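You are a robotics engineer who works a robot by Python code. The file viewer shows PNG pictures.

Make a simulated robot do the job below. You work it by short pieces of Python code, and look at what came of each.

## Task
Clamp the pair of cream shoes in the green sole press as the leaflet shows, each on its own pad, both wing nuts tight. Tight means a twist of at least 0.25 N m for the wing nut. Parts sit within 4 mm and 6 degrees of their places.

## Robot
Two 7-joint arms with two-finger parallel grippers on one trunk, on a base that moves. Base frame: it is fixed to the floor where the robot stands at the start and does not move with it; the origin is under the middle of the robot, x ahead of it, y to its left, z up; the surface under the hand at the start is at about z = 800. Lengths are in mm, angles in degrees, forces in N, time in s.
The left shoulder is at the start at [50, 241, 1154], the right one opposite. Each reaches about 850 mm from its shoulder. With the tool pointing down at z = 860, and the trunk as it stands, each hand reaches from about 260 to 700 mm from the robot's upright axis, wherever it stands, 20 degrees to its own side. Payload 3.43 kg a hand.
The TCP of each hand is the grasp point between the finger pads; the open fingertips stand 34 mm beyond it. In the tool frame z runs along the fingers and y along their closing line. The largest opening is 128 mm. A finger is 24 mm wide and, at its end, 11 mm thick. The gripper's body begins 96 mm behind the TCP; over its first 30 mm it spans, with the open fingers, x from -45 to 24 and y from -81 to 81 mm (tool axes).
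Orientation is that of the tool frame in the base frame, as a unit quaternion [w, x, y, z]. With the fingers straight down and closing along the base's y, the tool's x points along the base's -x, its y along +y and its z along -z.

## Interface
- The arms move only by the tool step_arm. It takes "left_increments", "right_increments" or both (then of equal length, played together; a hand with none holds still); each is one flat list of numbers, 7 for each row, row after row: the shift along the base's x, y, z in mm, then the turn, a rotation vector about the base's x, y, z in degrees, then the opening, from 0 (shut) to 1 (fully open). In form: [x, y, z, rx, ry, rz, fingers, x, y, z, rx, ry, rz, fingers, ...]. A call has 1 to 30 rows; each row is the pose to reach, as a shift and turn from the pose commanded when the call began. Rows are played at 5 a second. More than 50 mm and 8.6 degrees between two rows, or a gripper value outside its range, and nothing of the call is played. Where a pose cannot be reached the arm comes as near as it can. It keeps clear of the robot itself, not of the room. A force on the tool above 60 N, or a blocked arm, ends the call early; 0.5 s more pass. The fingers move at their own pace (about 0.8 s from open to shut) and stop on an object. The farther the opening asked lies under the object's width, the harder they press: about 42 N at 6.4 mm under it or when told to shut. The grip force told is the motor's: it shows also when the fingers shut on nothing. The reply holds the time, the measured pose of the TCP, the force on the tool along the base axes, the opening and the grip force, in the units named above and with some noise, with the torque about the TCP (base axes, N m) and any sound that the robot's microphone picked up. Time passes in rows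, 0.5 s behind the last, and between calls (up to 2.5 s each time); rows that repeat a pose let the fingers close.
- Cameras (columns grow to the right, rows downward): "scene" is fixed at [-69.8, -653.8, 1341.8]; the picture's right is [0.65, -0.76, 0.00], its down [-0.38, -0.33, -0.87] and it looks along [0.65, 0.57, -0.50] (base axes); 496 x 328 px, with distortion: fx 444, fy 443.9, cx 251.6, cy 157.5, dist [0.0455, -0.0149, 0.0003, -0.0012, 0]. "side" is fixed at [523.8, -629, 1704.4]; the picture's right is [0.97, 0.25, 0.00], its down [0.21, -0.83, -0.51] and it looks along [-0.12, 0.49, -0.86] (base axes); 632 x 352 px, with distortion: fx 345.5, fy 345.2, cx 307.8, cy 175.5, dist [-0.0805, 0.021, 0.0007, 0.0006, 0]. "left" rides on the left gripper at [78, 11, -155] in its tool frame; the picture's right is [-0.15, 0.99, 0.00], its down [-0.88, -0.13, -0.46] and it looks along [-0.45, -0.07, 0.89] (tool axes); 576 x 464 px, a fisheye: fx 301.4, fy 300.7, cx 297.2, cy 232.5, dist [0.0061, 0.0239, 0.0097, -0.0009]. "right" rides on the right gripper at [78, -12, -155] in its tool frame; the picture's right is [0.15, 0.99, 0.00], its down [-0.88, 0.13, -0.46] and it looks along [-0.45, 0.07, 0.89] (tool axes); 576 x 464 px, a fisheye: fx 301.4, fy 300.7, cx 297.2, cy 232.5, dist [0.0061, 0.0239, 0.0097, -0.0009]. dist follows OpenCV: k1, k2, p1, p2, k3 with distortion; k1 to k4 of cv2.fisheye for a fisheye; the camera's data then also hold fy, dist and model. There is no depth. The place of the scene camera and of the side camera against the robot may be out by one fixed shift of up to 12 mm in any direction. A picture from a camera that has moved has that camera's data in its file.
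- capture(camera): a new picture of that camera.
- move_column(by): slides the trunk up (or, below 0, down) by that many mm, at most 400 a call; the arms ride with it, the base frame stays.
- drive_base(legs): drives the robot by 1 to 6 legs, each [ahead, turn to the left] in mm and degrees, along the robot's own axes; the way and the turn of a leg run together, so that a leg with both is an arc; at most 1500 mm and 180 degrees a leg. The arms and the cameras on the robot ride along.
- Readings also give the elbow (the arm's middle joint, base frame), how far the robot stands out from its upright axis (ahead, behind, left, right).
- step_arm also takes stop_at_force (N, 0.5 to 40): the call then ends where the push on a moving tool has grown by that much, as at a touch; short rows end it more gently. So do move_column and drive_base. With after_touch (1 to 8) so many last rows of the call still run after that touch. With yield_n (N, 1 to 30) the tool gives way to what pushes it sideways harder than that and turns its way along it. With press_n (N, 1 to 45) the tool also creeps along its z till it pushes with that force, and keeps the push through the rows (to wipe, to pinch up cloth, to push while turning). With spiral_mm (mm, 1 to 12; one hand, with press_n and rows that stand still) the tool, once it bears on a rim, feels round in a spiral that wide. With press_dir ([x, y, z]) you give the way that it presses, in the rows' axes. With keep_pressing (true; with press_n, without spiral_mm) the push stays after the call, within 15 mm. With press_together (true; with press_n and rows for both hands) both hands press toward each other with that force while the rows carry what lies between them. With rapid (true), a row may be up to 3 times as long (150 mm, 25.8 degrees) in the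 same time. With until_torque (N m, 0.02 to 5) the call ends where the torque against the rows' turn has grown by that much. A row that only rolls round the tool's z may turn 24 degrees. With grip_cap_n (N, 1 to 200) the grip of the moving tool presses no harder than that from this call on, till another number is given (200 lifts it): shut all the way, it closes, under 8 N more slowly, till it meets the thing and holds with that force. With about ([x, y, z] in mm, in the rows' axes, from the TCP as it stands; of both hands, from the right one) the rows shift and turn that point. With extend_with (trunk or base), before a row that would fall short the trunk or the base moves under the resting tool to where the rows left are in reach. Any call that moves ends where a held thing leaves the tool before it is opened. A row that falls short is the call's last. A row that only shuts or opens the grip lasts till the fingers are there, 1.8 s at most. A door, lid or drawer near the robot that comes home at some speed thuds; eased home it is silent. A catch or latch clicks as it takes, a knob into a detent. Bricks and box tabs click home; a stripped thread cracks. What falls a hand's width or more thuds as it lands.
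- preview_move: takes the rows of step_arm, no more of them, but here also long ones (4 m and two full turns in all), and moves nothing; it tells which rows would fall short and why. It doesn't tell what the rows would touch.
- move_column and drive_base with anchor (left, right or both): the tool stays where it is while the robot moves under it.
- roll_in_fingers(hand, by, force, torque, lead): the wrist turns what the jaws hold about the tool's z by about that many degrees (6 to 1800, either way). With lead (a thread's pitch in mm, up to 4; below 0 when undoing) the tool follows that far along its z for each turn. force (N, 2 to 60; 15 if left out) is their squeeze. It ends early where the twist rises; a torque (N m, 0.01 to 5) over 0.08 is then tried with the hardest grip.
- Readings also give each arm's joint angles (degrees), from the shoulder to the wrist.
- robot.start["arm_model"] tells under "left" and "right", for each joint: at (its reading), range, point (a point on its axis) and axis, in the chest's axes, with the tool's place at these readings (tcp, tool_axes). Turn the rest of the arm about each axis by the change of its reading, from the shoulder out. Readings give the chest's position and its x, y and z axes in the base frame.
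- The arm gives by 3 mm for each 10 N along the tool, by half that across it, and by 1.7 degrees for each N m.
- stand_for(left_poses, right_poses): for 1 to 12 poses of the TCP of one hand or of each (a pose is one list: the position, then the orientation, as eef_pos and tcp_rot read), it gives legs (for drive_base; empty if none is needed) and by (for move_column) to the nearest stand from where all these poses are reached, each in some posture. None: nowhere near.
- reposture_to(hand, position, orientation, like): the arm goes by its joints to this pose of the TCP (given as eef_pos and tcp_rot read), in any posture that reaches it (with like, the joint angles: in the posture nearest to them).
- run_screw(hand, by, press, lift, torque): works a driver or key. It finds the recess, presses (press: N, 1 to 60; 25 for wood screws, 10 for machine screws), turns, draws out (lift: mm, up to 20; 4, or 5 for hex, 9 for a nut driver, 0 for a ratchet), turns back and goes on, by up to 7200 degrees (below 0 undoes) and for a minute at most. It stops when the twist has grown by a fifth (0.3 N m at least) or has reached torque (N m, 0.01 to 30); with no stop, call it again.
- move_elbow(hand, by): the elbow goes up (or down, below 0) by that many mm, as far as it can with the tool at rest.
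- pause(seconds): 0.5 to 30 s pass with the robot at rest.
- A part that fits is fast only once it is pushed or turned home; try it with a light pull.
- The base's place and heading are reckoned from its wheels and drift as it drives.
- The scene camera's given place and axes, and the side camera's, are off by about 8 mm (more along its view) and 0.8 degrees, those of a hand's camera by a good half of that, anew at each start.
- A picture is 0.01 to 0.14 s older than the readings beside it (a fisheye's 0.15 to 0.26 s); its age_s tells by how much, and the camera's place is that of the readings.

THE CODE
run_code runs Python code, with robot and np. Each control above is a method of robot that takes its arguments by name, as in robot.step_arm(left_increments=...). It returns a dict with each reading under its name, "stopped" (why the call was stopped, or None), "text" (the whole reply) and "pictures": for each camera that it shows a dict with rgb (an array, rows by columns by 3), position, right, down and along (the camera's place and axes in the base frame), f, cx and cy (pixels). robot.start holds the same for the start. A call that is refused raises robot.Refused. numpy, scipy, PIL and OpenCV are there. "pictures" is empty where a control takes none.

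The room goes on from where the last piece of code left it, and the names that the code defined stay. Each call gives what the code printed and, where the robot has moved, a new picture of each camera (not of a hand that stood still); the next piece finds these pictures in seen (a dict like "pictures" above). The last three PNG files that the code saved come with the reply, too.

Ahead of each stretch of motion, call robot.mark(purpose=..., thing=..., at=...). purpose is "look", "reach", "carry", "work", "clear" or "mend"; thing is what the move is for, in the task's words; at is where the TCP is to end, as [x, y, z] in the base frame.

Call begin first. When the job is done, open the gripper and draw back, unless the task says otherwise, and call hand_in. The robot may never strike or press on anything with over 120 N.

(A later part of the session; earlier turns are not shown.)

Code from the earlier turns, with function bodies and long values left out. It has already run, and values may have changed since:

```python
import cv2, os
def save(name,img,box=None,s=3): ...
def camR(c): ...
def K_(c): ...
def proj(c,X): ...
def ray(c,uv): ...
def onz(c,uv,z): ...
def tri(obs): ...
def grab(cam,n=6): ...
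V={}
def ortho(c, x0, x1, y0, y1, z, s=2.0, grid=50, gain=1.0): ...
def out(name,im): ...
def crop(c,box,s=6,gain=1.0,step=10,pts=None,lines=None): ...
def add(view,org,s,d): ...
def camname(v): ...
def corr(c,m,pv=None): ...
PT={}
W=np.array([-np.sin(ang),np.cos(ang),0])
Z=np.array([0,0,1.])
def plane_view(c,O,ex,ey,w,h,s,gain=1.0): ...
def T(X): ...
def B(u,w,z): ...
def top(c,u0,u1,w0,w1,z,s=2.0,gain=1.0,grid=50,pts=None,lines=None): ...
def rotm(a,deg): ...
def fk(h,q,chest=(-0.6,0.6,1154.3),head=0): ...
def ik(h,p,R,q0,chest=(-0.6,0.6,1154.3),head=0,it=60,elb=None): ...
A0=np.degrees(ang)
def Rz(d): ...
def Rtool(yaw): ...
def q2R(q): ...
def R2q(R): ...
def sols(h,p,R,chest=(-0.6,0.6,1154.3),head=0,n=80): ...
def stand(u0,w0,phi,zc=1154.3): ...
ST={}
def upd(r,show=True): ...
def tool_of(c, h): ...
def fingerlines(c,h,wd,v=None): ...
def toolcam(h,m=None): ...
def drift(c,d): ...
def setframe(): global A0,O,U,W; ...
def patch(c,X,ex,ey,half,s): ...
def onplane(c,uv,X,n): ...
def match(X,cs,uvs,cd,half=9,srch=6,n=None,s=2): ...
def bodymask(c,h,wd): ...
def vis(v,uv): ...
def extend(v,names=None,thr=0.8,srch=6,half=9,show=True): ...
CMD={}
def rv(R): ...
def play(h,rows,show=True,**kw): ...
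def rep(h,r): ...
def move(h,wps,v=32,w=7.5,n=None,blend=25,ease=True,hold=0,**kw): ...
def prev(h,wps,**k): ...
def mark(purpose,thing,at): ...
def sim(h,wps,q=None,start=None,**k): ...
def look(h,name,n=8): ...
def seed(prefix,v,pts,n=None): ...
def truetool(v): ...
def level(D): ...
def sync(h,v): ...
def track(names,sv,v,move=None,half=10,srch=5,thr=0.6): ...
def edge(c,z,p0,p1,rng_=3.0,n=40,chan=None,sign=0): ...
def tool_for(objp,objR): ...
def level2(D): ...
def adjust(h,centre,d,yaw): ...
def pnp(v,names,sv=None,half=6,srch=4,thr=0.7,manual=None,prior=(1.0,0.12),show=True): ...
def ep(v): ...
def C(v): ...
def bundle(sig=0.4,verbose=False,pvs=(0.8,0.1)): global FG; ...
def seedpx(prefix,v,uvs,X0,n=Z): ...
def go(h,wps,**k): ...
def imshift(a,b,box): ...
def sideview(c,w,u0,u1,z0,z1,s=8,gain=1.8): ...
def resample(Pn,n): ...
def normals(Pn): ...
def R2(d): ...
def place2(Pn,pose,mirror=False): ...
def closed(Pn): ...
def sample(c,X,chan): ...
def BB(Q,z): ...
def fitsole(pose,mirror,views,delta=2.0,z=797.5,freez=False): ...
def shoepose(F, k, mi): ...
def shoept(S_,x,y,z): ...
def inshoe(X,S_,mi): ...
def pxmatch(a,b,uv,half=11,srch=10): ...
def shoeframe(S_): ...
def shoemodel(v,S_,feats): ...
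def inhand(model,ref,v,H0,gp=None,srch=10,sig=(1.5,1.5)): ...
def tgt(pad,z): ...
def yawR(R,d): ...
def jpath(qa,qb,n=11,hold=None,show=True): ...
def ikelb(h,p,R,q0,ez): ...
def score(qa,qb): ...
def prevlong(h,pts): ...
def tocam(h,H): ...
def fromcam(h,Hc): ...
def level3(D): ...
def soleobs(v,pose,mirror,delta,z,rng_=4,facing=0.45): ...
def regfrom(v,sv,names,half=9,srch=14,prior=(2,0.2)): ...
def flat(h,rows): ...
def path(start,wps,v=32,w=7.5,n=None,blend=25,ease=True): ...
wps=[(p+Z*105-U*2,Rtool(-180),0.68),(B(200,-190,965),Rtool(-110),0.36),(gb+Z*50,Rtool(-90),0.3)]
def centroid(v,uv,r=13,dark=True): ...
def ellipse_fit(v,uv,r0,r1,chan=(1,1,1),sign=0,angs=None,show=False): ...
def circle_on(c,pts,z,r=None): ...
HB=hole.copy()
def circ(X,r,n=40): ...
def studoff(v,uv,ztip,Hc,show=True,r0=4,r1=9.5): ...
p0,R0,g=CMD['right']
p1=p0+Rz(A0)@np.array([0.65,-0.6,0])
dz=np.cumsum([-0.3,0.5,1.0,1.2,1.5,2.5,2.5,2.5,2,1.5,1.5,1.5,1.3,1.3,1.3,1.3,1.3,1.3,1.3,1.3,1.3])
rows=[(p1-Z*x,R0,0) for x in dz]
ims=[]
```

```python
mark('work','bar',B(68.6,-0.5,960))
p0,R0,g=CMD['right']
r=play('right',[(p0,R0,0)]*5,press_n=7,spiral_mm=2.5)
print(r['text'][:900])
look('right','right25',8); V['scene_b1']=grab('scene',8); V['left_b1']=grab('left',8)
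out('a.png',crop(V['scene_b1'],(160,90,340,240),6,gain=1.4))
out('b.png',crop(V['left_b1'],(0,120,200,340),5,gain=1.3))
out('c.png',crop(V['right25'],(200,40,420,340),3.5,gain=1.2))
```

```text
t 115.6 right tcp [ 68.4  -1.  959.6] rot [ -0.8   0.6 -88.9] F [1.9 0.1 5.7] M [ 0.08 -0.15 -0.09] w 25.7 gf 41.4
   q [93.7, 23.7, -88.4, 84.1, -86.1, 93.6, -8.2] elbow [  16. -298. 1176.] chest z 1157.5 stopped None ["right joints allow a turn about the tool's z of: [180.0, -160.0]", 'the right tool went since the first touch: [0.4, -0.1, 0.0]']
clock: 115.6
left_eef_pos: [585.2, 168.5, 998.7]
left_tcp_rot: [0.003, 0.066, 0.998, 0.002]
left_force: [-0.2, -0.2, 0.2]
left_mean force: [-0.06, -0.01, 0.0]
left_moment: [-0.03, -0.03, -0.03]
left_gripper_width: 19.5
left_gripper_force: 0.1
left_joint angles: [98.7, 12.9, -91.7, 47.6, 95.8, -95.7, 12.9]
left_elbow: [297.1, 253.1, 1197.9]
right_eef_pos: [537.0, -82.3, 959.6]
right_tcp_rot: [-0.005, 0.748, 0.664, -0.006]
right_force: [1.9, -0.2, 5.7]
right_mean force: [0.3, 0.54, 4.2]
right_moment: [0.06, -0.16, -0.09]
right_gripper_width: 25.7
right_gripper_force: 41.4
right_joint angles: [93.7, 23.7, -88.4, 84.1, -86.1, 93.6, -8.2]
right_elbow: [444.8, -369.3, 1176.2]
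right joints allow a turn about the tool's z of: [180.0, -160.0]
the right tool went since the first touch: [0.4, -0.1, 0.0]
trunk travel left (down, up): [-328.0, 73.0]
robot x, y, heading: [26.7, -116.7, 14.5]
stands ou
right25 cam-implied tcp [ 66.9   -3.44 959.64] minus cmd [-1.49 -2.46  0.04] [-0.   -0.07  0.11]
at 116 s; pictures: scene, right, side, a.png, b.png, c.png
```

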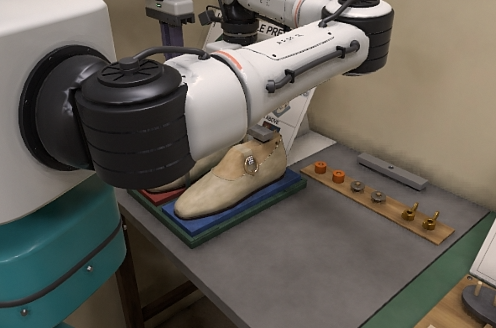

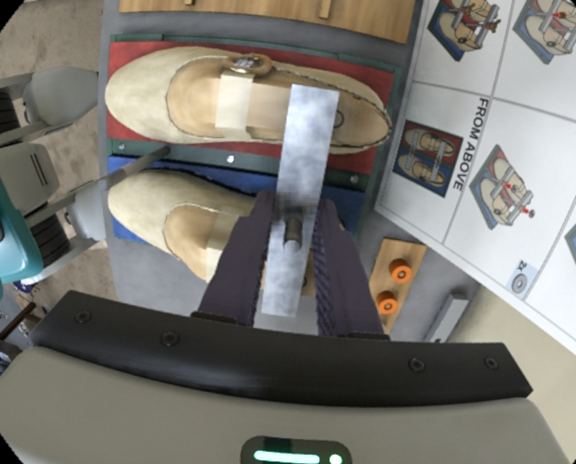

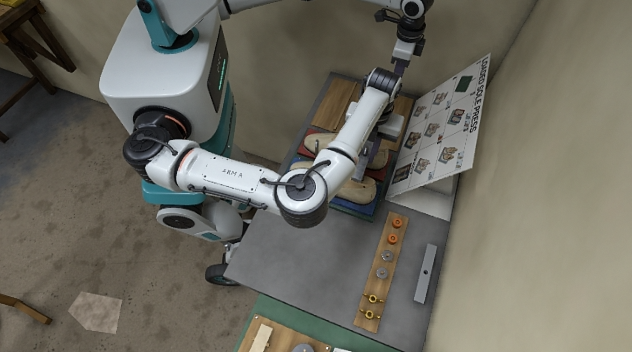

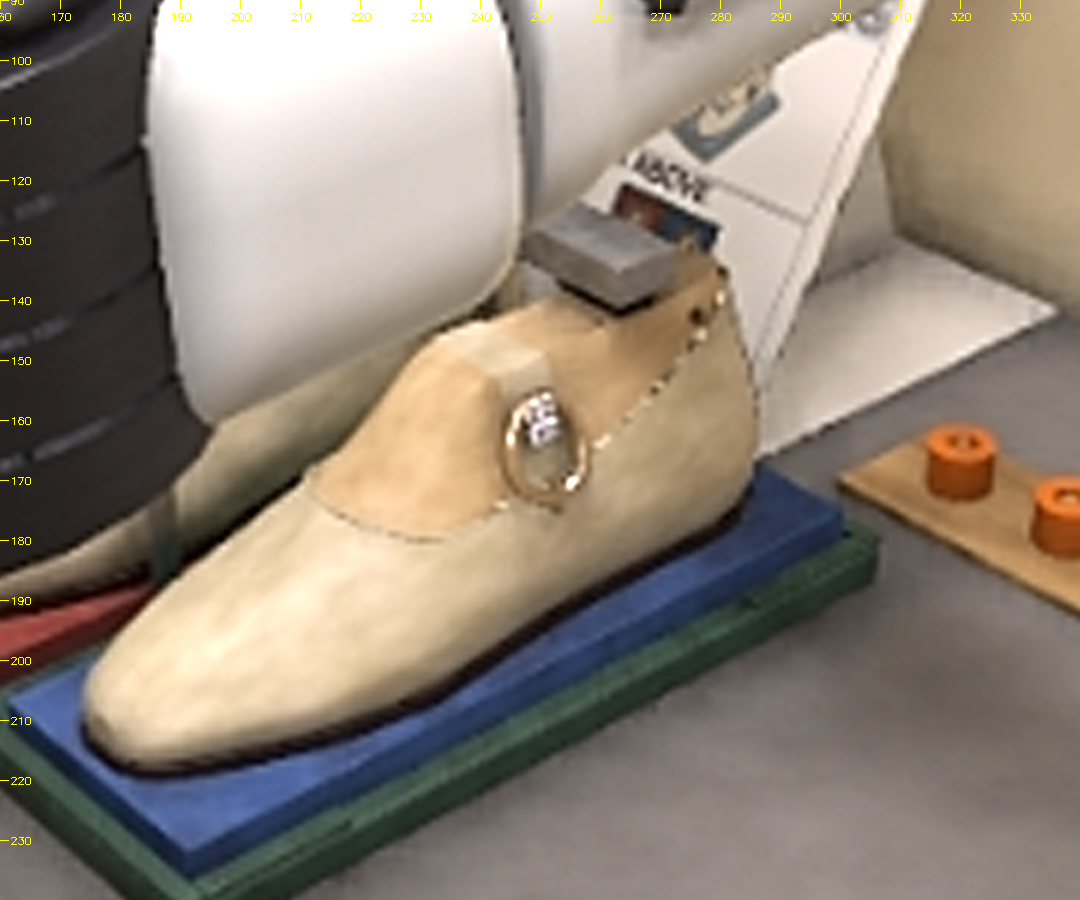

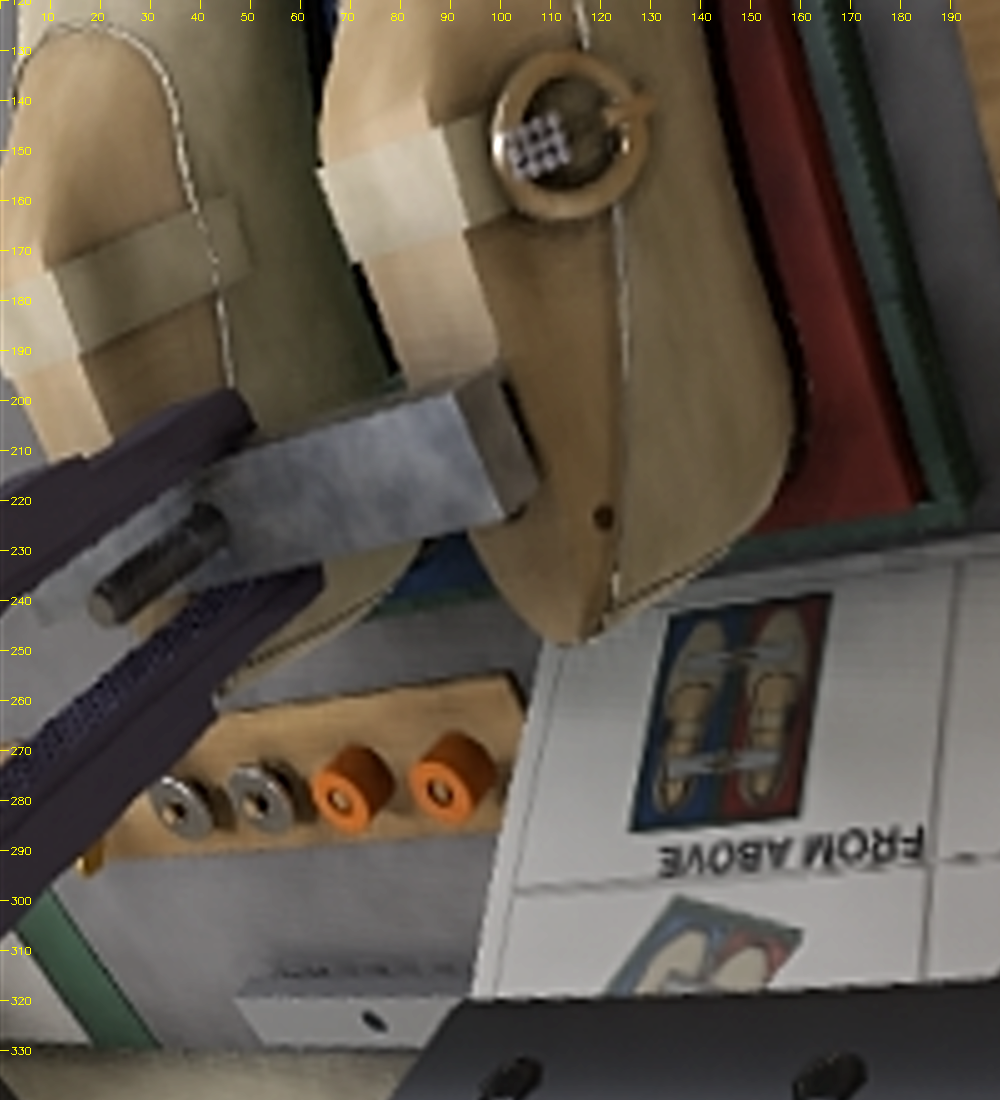

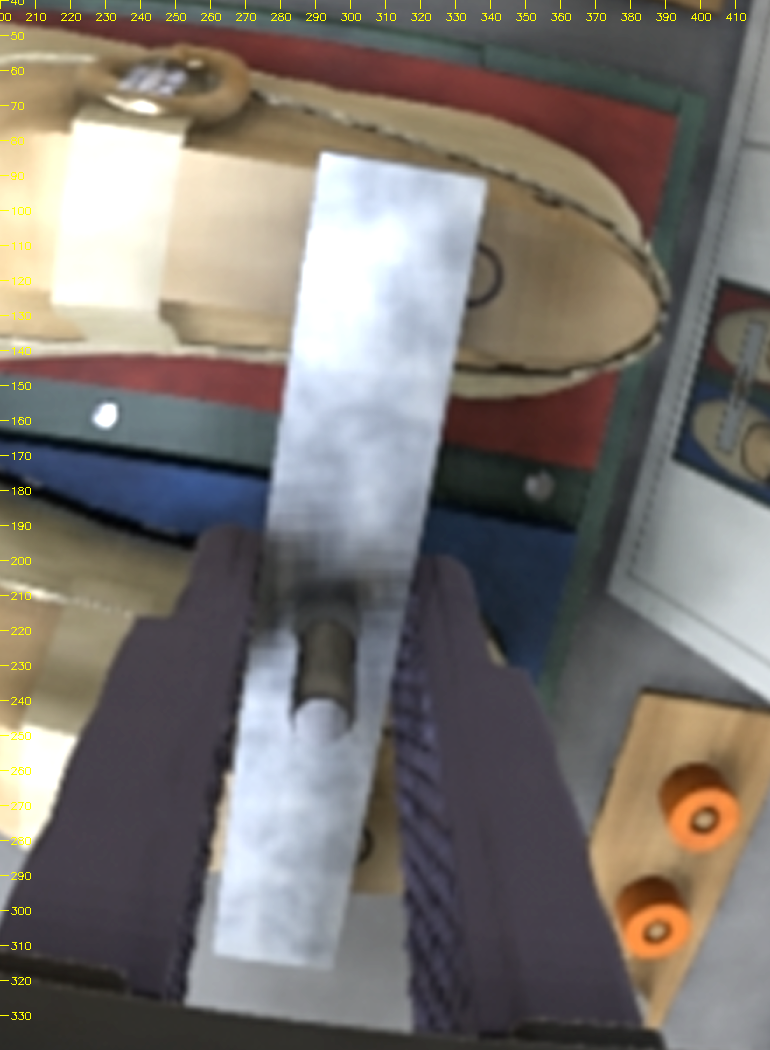

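```python
obs=pnp('right25',['scN','scM','scF','tipN','or1','or2','wa1','wa2','bh2','pNL','pFL','pNR','pFR','eNL','stNL','stFL'],manual={},prior=(2,0.2))
c=C('right25'); p,R=truetool('right25'); hole=p+R@HB; print(T(hole))
o=np.array([200,40.]);s=3.5
cs=onz(c,o+np.array([(321,153),(487,180),(214,956),(331,968)])/s,T(hole)[2]); cs=np.array([T(x) for x in cs]); print(cs)
a=(cs[0]+cs[1])/2-(cs[2]+cs[3])/2; print('bar yaw',np.degrees(np.arctan2(-a[0],a[1])))
out('a.png',crop(V['scene_b1'],(330,130,470,260),7,gain=1.4))
out('b.png',top(C('right19'),180,380,-420,-60,820.5,s=3,gain=1.2) if 'right19' in V else None)
print(ST['right_joint angles'])
```

```text
right25 tcp [ 68.51  -1.02 959.44] rot [ -0.63   0.54 -88.78] pv [ 1.73 -1.75 -0.82  0.07  0.09 -0.  ] {'scM': [0.2, -0.4], 'scF': [-0.6, 0.5], 'or1': [-0.0, 0.0], 'pNR': [-0.1, 0.1], 'stNL': [0.5, -0.2]}
[ 67.75387294  -0.44721814 939.692259  ]
[[ 53.31115674  79.24412749 939.692259  ]
 [ 79.35247776  79.891166   939.692259  ]
 [ 56.78889327 -81.47064788 939.692259  ]
 [ 82.17352459 -79.73111031 939.692259  ]]
bar yaw 1.1264610207046997
[93.7, 23.7, -88.4, 84.1, -86.1, 93.6, -8.2]
at 116 s; pictures: a.png, b.png
```

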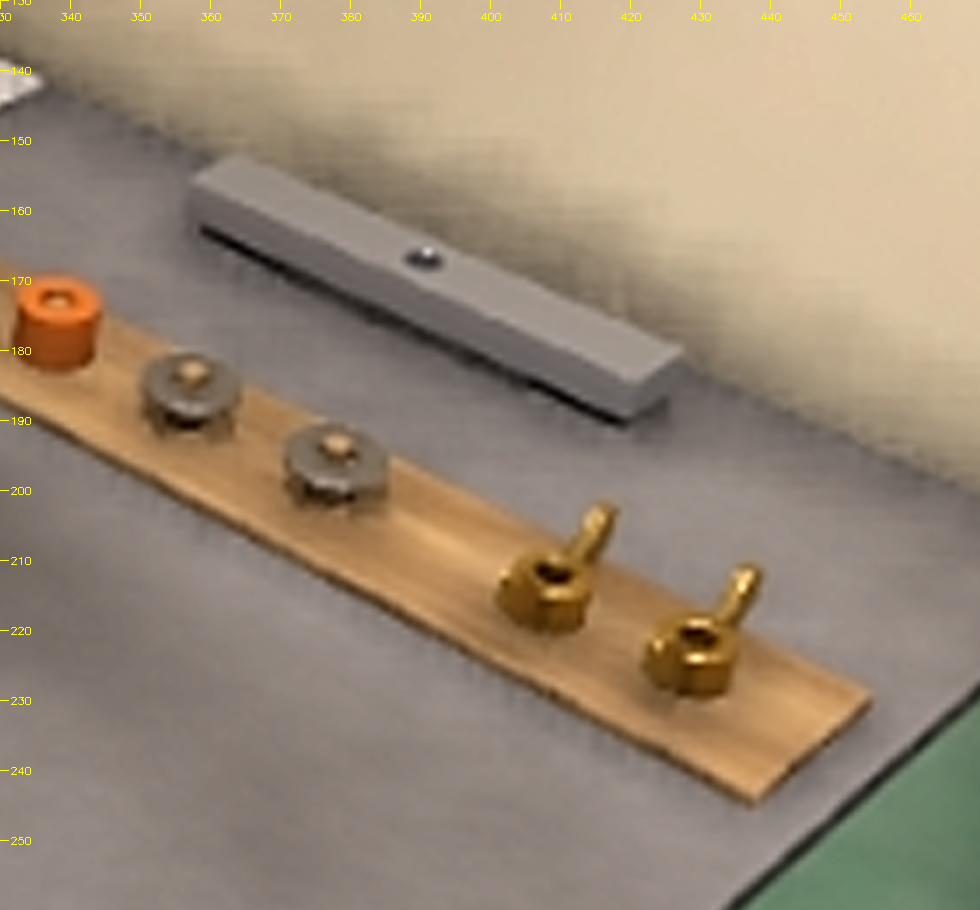

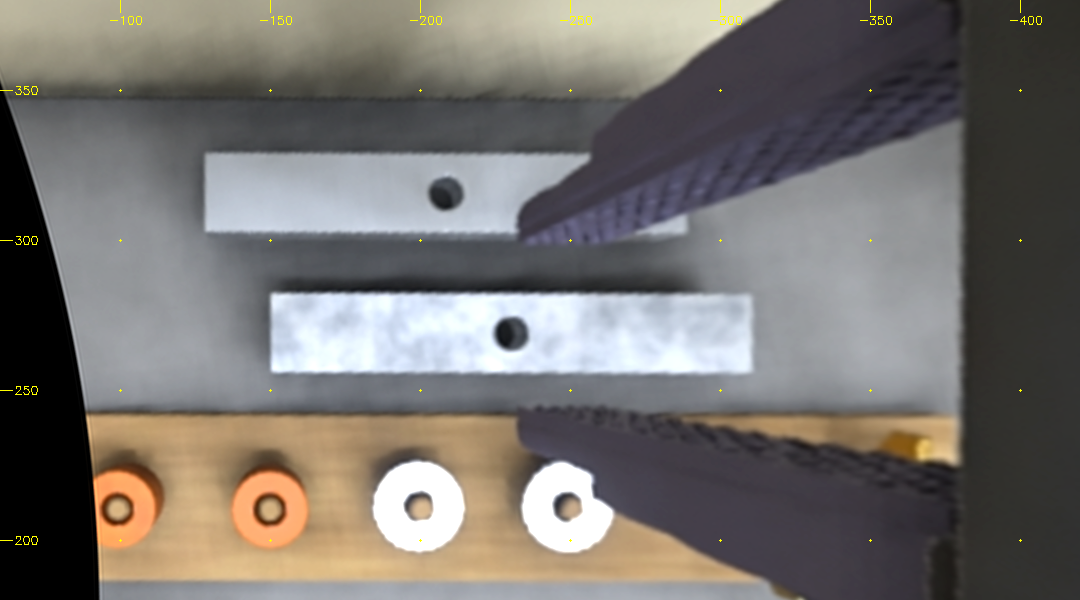

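```python
def Rlean(yaw,th):  # top of the tool toward the robot by th
    return rotm(-W*th)@Rtool(yaw)
Rl=Rlean(-90,16); print('tool z in table',Rz(-A0)@Rl[:,2])
def tipc(u,w,z,R): return B(u,w,z)-34*R[:,2]
pG=tipc(317.5,-208.8,810.3,Rl); pH=pG-Rl[:,2]*50
print(T(pG),T(pH))
sync('right','right25'); CMD['right'][2]=0
p0,R0,_=CMD['right']
g=37/128
wps=[(B(68.5,-3,1020),Rtool(-90),g),(B(235,-190,985),Rlean(-90,12),g),(pH,Rl,g)]
CMD['right'][2]=g
print(prev('right',wps)); print(len(path(CMD['right'],wps)))
print(prevlong('right',wps+[(pG,Rl,g),(tipc(273,-208.8,806.5,Rtool(-90)),Rtool(-90),g)]) if True else '')
CMD['right'][2]=0
```

```text
Traceback (most recent call last):
  File "code95", line 3, in <module>
    Rl=Rlean(-90,16); print('tool z in table',Rz(-A0)@Rl[:,2])
  File "code95", line 2, in Rlean
    return rotm(-W*th)@Rtool(yaw)
           ~~~~^^^^^^^
TypeError: rotm() missing 1 required positional argument: 'deg'
at 116 s; pictures: none, as the robot has not moved
```

```python
def Rlean(yaw,th):  # top of the tool toward the robot by th
    return rotm(W,-th)@Rtool(yaw)
Rl=Rlean(-90,16); print('tool z in table',Rz(-A0)@Rl[:,2])
def tipc(u,w,z,R): return B(u,w,z)-34*R[:,2]
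pG=tipc(317.5,-208.8,810.3,Rl); pH=pG-Rl[:,2]*50
print(T(pG),T(pH))
sync('right','right25'); CMD['right'][2]=0
p0,R0,_=CMD['right']
g=37/128
wps=[(B(68.5,-3,1020),Rtool(-90),g),(B(235,-190,985),Rlean(-90,12),g),(pH,Rl,g)]
CMD['right'][2]=g
print(prev('right',wps)); print(len(path(CMD['right'],wps)))
print(prevlong('right',wps+[(pG,Rl,g),(tipc(273,-208.8,806.5,Rtool(-90)),Rtool(-90),g)]) if True else '')
CMD['right'][2]=0
```

```text
tool z in table [ 0.27563736  0.         -0.9612617 ]
[ 308.1283299  -208.8         842.98289766] [ 294.34646211 -208.8         891.04598246]
every row is in reach
16
every row is in reach
at 116 s; pictures: scene, side
```

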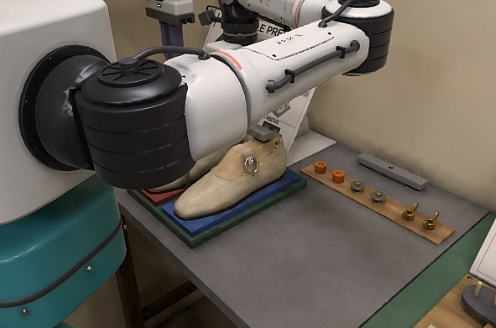

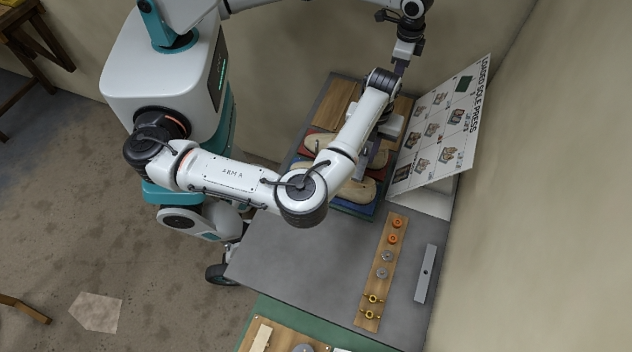

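```python
mark('clear','bar',B(68.5,-3,1020))
p0,R0,_=CMD['right']
play('right',[(p0,R0,g)],show=False)
mark('reach','second bar',pG)
r=go('right',wps,blend=22)
look('right','right26',8)
obs=pnp('right26',['or1','or2','wa1','wa2','nu1','nu2','bh2','b2LN','b2LF','b2RN','b2RF','stNL','stFL','pFR','lfBR'],manual={},prior=(2,0.2))
c=C('right26')
out('a.png',crop(c,(60,0,540,400),2.5,pts=proj(c,np.array([PT[k] for k in ['or1','or2','wa1','wa2','bh2','b2LN','b2LF','b2RN','b2RF','stNL','stFL']]))))
```

```text
t 120.3 right tcp [ 295.6 -210.   887.3] rot [ 12.1 -12.4 -90.1] F [ 0.2 -1.  -0.3] M [ 0.03 -0.01  0.02] w 36.6 gf 0.0
   q [85.5, 43.3, -90.4, 64.5, -102.7, 74.5, -43.7] elbow [   2. -401. 1139.] chest z 1157.5 stopped None ["right joints allow a turn about the tool's z of: [220.0, -130.0]"]
right26 cam-implied tcp [ 296.04 -210.4   886.35] minus cmd [ 1.69 -1.6  -4.7 ] [ 0.07  0.38 -0.7 ]
right26 tcp [ 294.32 -210.07  887.56] rot [ 12.25 -12.18 -90.15] pv [-1.    0.51 -1.67  0.07 -0.09  0.01] {'or2': [0.1, -0.6], 'wa1': [-0.1, 0.2], 'wa2': [-0.1, 0.1], 'bh2': [0.3, 0.2], 'b2LN': [0.5, -0.2], 'b2LF': [-0.1, -0.1], 'b2RN': [-0.7, -0.0], 'b2RF': [-0.1, -0.2], 'pFR': [0.0, 0.7]}
at 120 s; pictures: scene, right, side, a.png
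```

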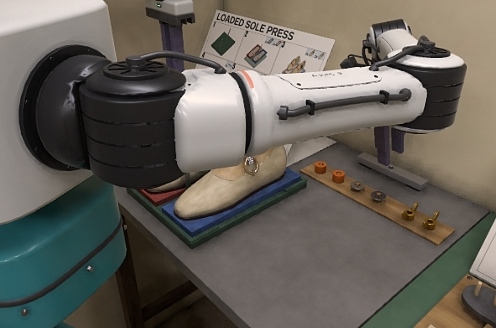

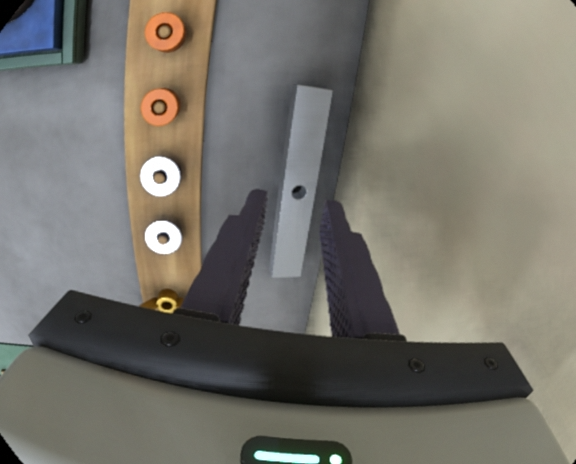

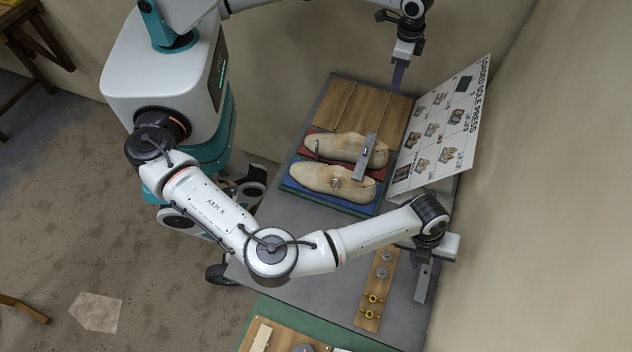

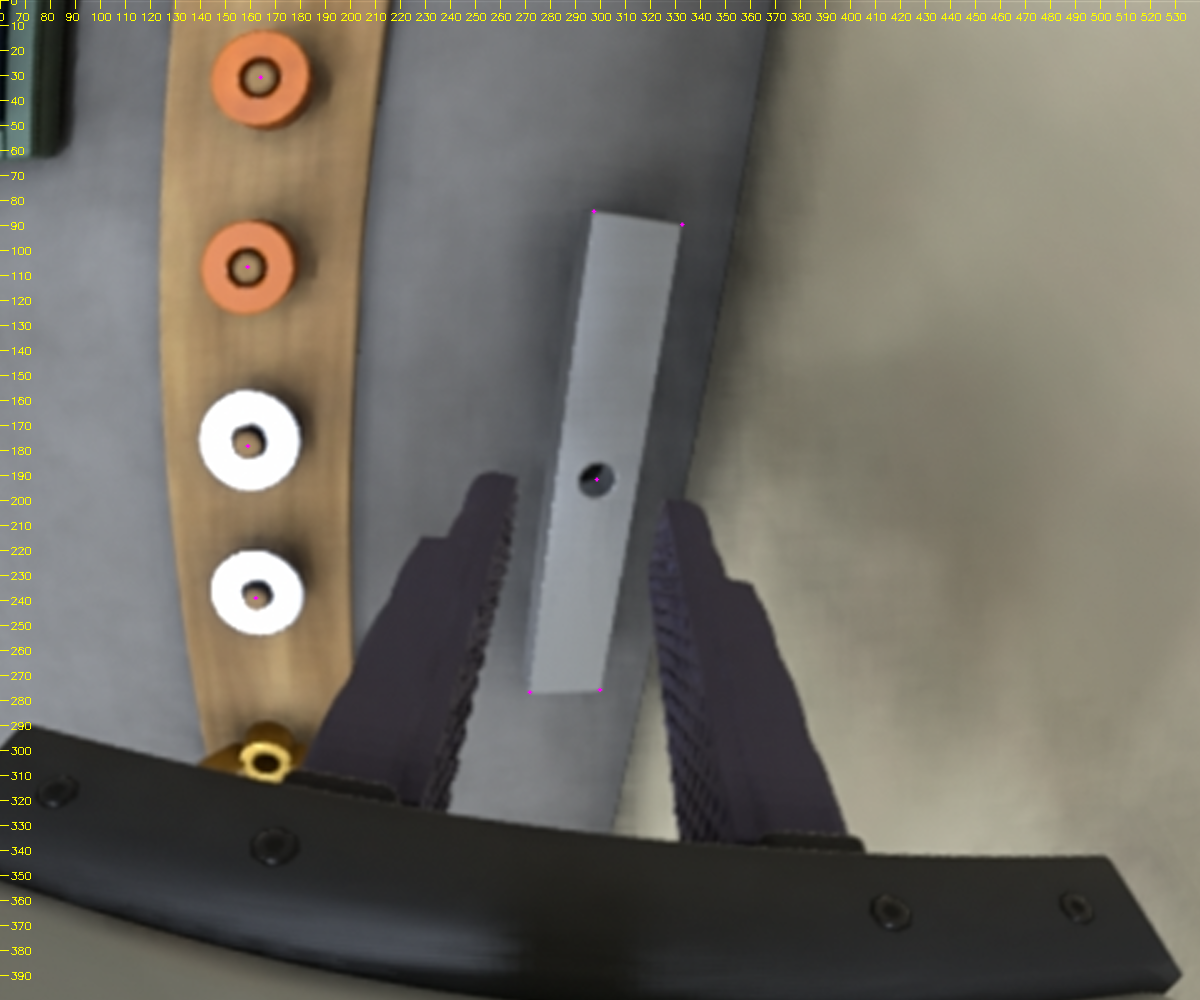

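```python
sync('right','right26'); CMD['right'][2]=g
r=go('right',[(pG,Rl,g)],v=5,ease=([0.6],[0.7,0.4]),stop_at_force=5)
if r is not None and r['stopped'] is None:
    look('right','right27',4)
    obs=pnp('right27',['or2','wa1','wa2','bh2','b2LN','b2LF','b2RN','b2RF'],manual={},prior=(2,0.2))
    p,R=truetool('right27'); print('tips',T(p+34*R[:,2]))
```

```text
t 122.9 right tcp [ 307.2 -208.3  841.6] rot [ 12.3 -12.7 -89.8] F [0.1 0.4 0.8] M [-0.01  0.02 -0.04] w 36.6 gf 0.0
   q [81.7, 39.8, -92.4, 57.5, -102.6, 68.5, -46.3] elbow [   7. -382. 1121.] chest z 1160.1 stopped None ["right joints allow a turn about the tool's z of: [220.0, -120.0]"]
right27 cam-implied tcp [ 308.26 -208.7   840.83] minus cmd [ 0.13  0.1  -2.15] [-0.3   0.09 -0.2 ]
right27 tcp [ 307.22 -208.72  843.89] rot [ 12.05 -12.85 -89.64] pv [ 0.17  0.95 -2.85 -0.18 -0.12  0.04] {'or2': [0.3, -0.5], 'wa1': [-0.1, 0.4], 'bh2': [-0.0, 0.3], 'b2LN': [0.2, -0.1], 'b2LF': [-0.4, -0.1]}
tips [ 316.50358025 -209.04354963  811.18066688]
at 123 s; pictures: scene, right, side
```

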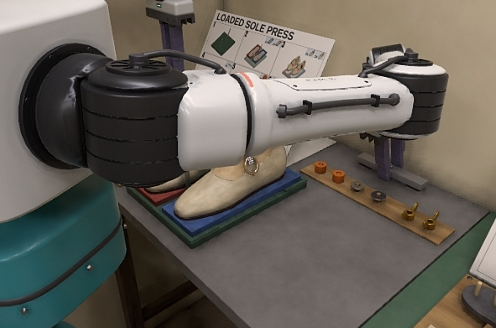

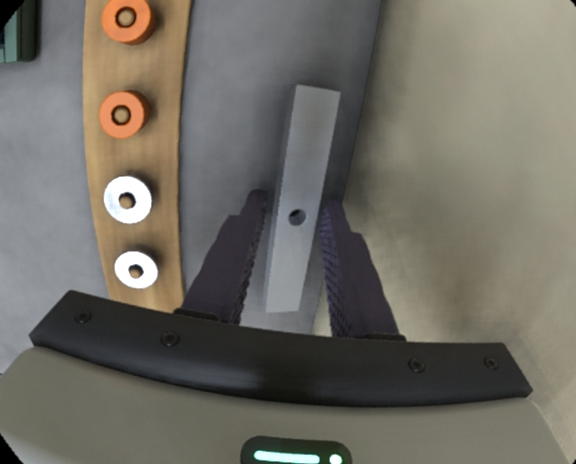

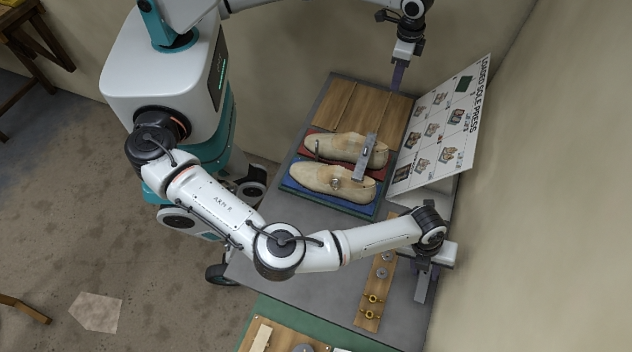

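```python
mark('reach','second bar',tipc(274,-208.8,806,Rtool(-90)))
ss=np.array([0.04,0.11,0.2,0.31,0.43,0.55,0.67,0.78,0.87,0.94,0.985,1.0])
rows=[]
for s_ in ss:
    Rr=Rlean(-90,16*(1-s_)); rows.append((tipc(317.5-43.5*s_,-208.8,810.3-4.3*s_,Rr),Rr,(37-5*s_)/128))
t=robot.preview_move(right_increments=flat('right',rows))['text']; print(t)
if 'every row is in reach' in t:
    r=play('right',rows,stop_at_force=12)
    look('right','right28',4)
    out('a.png',crop(V['right28'],(140,40,440,340),3,gain=1.2))
```

```text
every row is in reach
t 126.0 right tcp [ 273.2 -206.9  839.8] rot [  0.    0.  -89.8] F [ 0.5 -0.5 -0.5] M [-0.02  0.03 -0.02] w 35.2 gf 0.1
   q [81.5, 33.2, -89.7, 42.7, -91.7, 82.1, -58.1] elbow [  13. -350. 1121.] chest z 1160.1 stopped None ["right joints allow a turn about the tool's z of: [230.0, -110.0]"]
right28 cam-implied tcp [ 272.73 -209.06  839.33] minus cmd [-1.27 -0.26 -0.67] [-0.05  0.22  0.07]
at 126 s; pictures: scene, right, side, a.png
```

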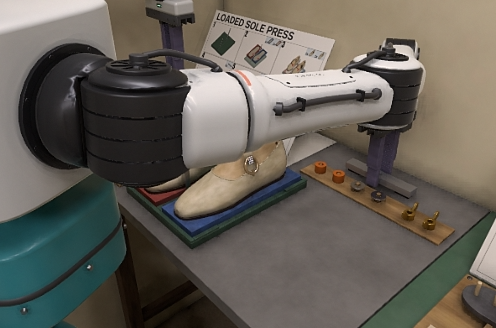

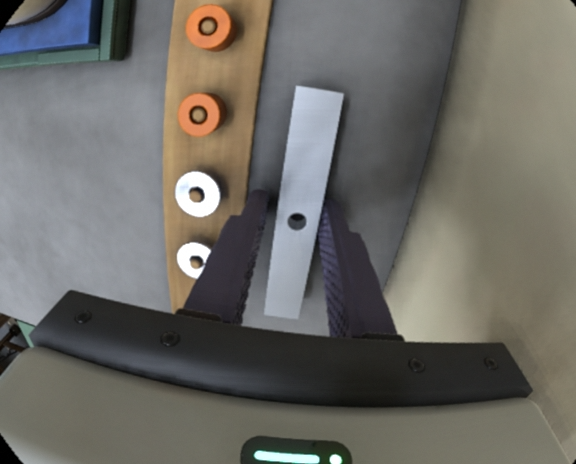

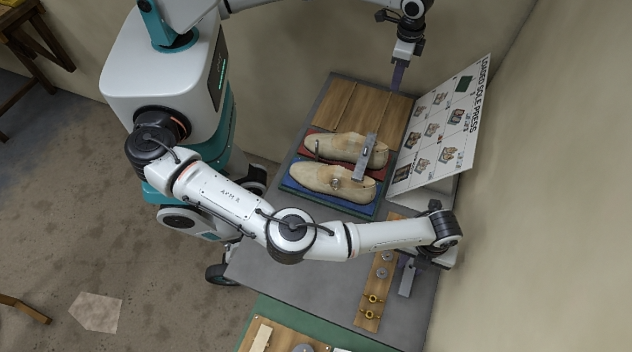

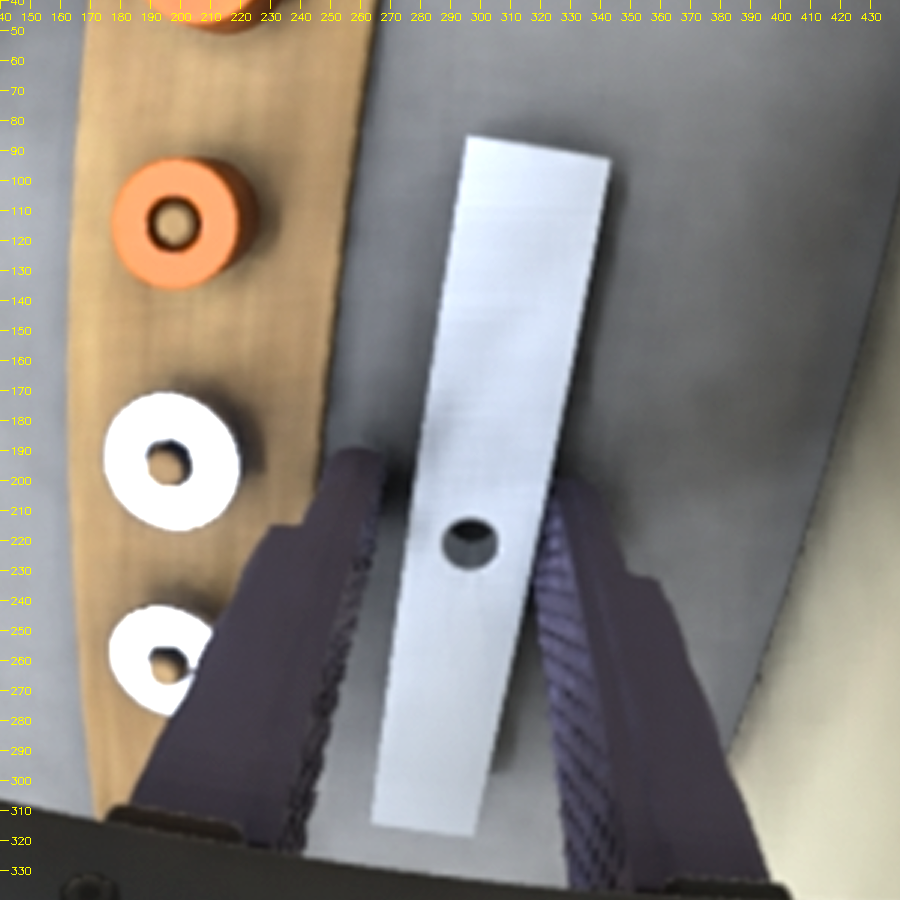

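```python
p0,R0,_=CMD['right']
r=play('right',[(p0,R0,0)])
look('right','right29',8)
obs=pnp('right29',['or1','or2','wa1','wa2','pFR','stNL','stFL'],manual={},prior=(1.5,0.15))
c=C('right29'); p,R=truetool('right29')
pts=ellipse_fit('right29',(293,221),7,12,sign=1)
X,r_,e=circle_on(c,pts,820.5); HB2=R.T@(X-p); print('hole',T(X),r_,e,'HB2',HB2)
out('a.png',crop(c,(140,40,440,340),3,gain=1.2,pts=pts))
```

```text
t 126.6 right tcp [ 273.4 -206.8  839.9] rot [ -0.1   0.1 -89.8] F [-0.5  0.3 -0.4] M [ 0.03 -0.01 -0.02] w 25.8 gf 42.0
   q [81.6, 33.1, -89.7, 42.6, -91.7, 82.1, -58.1] elbow [  12. -349. 1117.] chest z 1160.1 stopped None ["right joints allow a turn about the tool's z of: [230.0, -110.0]"]
right29 cam-implied tcp [ 272.91 -209.    839.51] minus cmd [-1.09 -0.2  -0.49] [-0.04  0.22  0.07]
right29 tcp [ 273.58 -208.35  838.89] rot [ -0.22   0.03 -89.97] pv [ 0.69 -1.01  0.3  -0.08  0.03  0.06] {'or2': [0.3, -1.2], 'wa1': [-0.4, 0.2], 'wa2': [-0.1, 0.1], 'pFR': [0.2, 0.3]}
hole [ 272.84014828 -208.2301187   820.5       ] 5.769549550050931 0.06492476155319293 HB2 [ 0.16319426 -0.69176763 18.39189336]
at 127 s; pictures: scene, right, side, a.png
```

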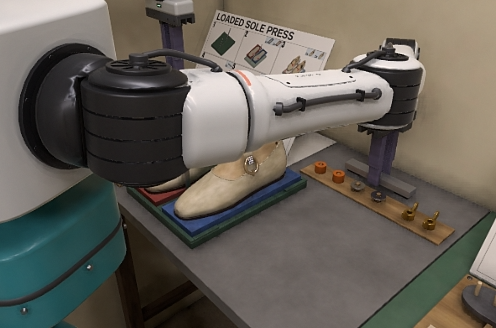

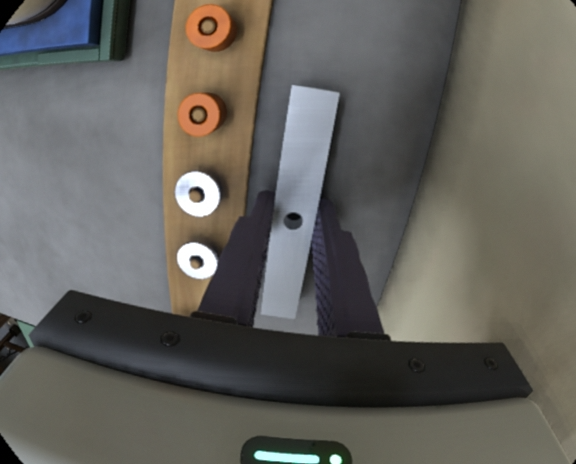

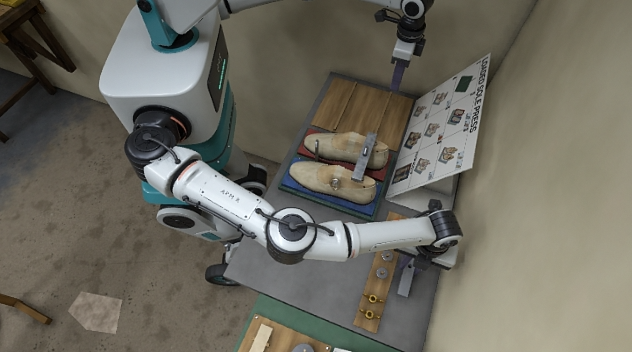

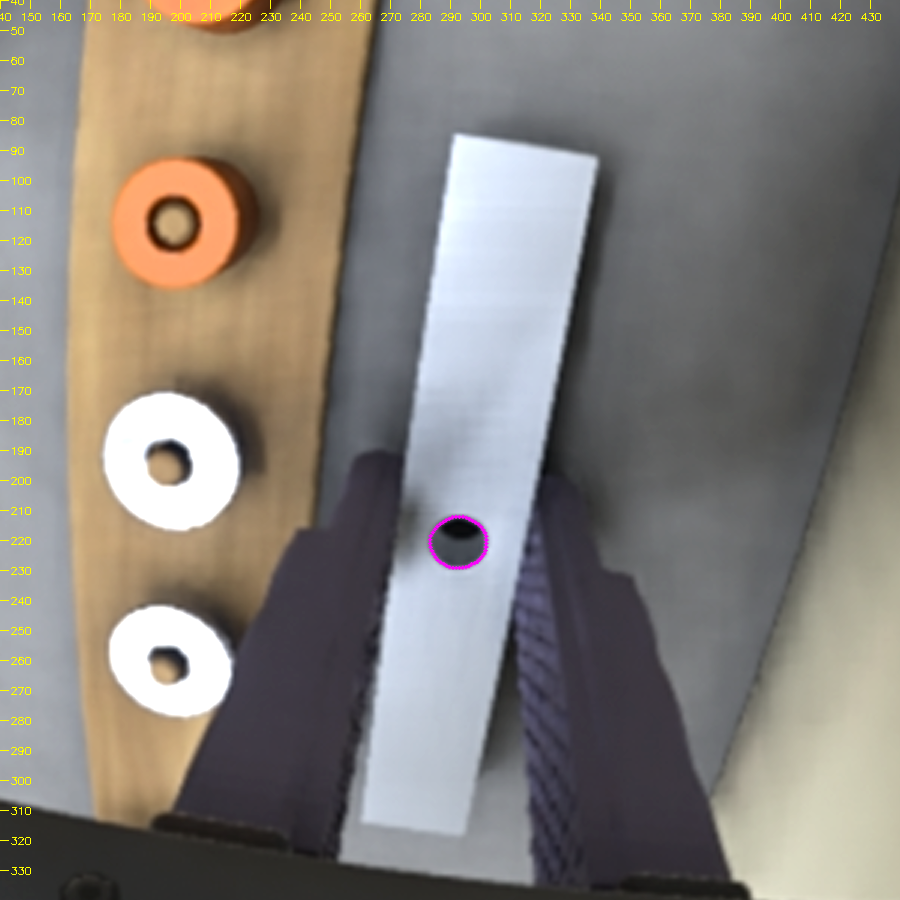

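```python
HB2=HB2+(18.9-HB2[2])*(HB2-toolcam('right')['position'])/(HB2-toolcam('right')['position'])[2]; print(HB2)
sync('right','right29'); CMD['right'][2]=0
Rb=Rtool(-90+0.3)
pN=B(-69.8,0.4,932.9+13+15)-Rb@HB2; print(T(pN))
wps=[(B(262,-208,900),Rb,0),(B(150,-195,985),Rb,0),(B(-10,-120,995),Rb,0),(B(-69,-25,992),Rb,0),(pN,Rb,0)]
print(prev('right',wps,blend=50))
q=sim('right',wps,blend=50)
```

```text
[-0.06806396 -0.66925504 18.9       ]
[-69.13111051   0.47156722 979.8       ]
every row is in reach
[ 271. -208.  854.] [ 83.  34. -90.  45. -92.  83. -57.] 0.0 [  11. -353. 1127.]
[ 264. -208.  882.] [ 85.  37. -89.  50. -91.  86. -55.] 0.0 [  10. -366. 1139.]
[ 249. -206.  905.] [ 88.  40. -89.  58. -91.  88. -50.] 0.0 [   6. -383. 1150.]
[ 224. -204.  929.] [ 90.  44. -89.  68. -91.  91. -45.] 0.0 [   0. -404. 1159.]
[ 199. -201.  948.] [ 91.  47. -88.  76. -90.  93. -39.] 0.0 [  -5. -421. 1167.]
[ 174. -197.  966.] [ 93.  50. -87.  83. -89.  95. -34.] 0.0 [ -11. -433. 1173.]
[ 147. -190.  979.] [ 94.  51. -86.  90. -87.  97. -29.] 0.0 [ -15. -441. 1177.]
[ 120. -181.  986.] [ 95.  52. -86.  96. -86.  98. -24.] 0.0 [ -17. -445. 1180.]
[  92. -168.  989.] [ 95.  52. -85. 102. -85.  98. -18.] 0.0 [ -17. -445. 1181.]
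[  63. -154.  990.] [ 96.  51. -85. 107. -84.  98. -12.] 0.0 [ -15. -441. 1183.]
[  35. -141.  992.] [ 96.  50. -85. 112. -83.  98.  -6.] 0.0 [ -12. -435. 1185.]
[   8. -125.  994.] [ 96.  48. -84. 115. -82.  98.   1.] 0.0 [  -7. -422. 1187.]
[ -15. -106.  994.] [ 97.  44. -84. 117. -81.  97.   6.] 0.0 [  -1. -403. 1190.]
[-34. -82. 994.] [ 97.  39. -84. 117. -80.  96.  11.] 0.0 [   6. -377. 1193.]
[-53. -49. 992.] [ 97.  32. -85. 115. -81.  96.  16.] 0.0 [  12. -341. 1196.]
[-67. -22. 989.] [ 97.  26. -85. 113. -81.  95.  19.] 0.0 [  14. -310. 1197.]
[-69. -10. 985.] [ 97.  24. -86. 111. -82.  94.  20.] 0.0 [  14. -298. 1195.]
[-69.  -1. 981.] [ 96.  22. -86. 109. -82.  94.  19.] 0.0 [  13. -289. 1194.]
[-69.   0. 980.] [ 96.  22. -86. 109. -83.  94.  19.] 0.0 [  13. -288. 1193.]
at 127 s; pictures: scene, side
```

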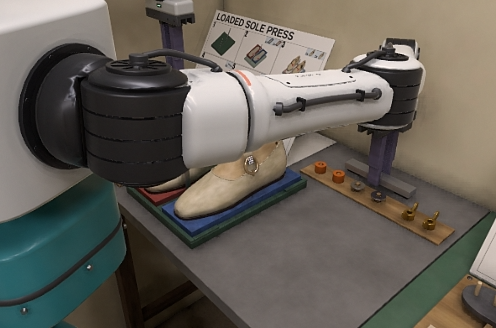

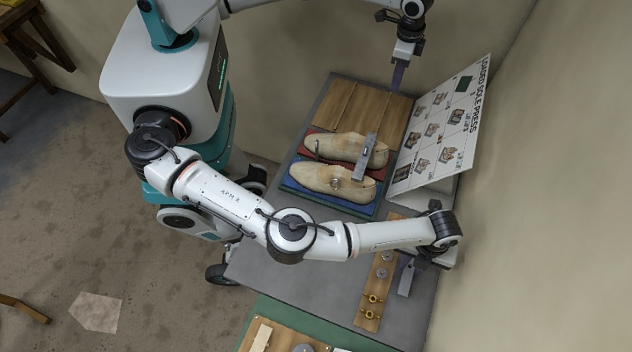

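```python
pN=B(-70.0,0.2,932.9+13+15)-Rb@HB2
wps=[(B(262,-208,900),Rb,0),(B(150,-197,992),Rb,0),(B(-10,-125,1002),Rb,0),(B(-69,-25,995),Rb,0),(pN,Rb,0)]
mark('carry','second bar',B(-69.3,0.3,918))
r=go('right',wps,blend=50)
look('right','right30',8)
obs=pnp('right30',['scN','scM','scF','tipF','or1','or2','wa1','wa2','pNL','pFL','pNR','pFR','eNL','eNR','stNL','stFL'],manual={},prior=(1.5,0.15))
c=C('right30'); p,R=truetool('right30'); hole=p+R@HB2; print('hole',T(hole),proj(c,hole))
out('a.png',crop(c,(100,0,580,400),2.5,pts=proj(c,np.array([hole]+[PT[k] for k in ['scN','scM','scF','tipN','tipF','or1','or2','wa1','wa2','pNL','pFL','pNR','pFR','eNL','eNR']]))))
```

```text
t 131.0 right tcp [-69.8   1.2 981.4] rot [  0.   -0.1 -90. ] F [ 0.2  0.  -1.4] M [ 0.01 -0.02 -0.02] w 25.8 gf 42.2
   q [97.8, 22.0, -86.9, 109.1, -81.2, 93.5, 19.8] elbow [  15. -285. 1197.] chest z 1155.7 stopped None ["right joints allow a turn about the tool's z of: [190.0, -190.0]"]
right30 cam-implied tcp [-69.36  -1.42 980.8 ] minus cmd [-0.03 -1.69  1.  ] [-0.05 -0.19 -0.15]
right30 tcp [-70.12  -0.76 980.77] rot [  0.11  -0.11 -89.85] pv [-0.56 -0.54 -0.32  0.05 -0.03 -0.02] {'scN': [-0.0, 0.0], 'scM': [0.0, -0.0], 'or1': [0.5, -0.0], 'or2': [-0.6, 0.1], 'stFL': [0.0, -0.1]}
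hole [-70.74293565  -0.83176361 961.86915813] [[292.66901363 220.79626912]]
at 131 s; pictures: scene, right, side, a.png
```

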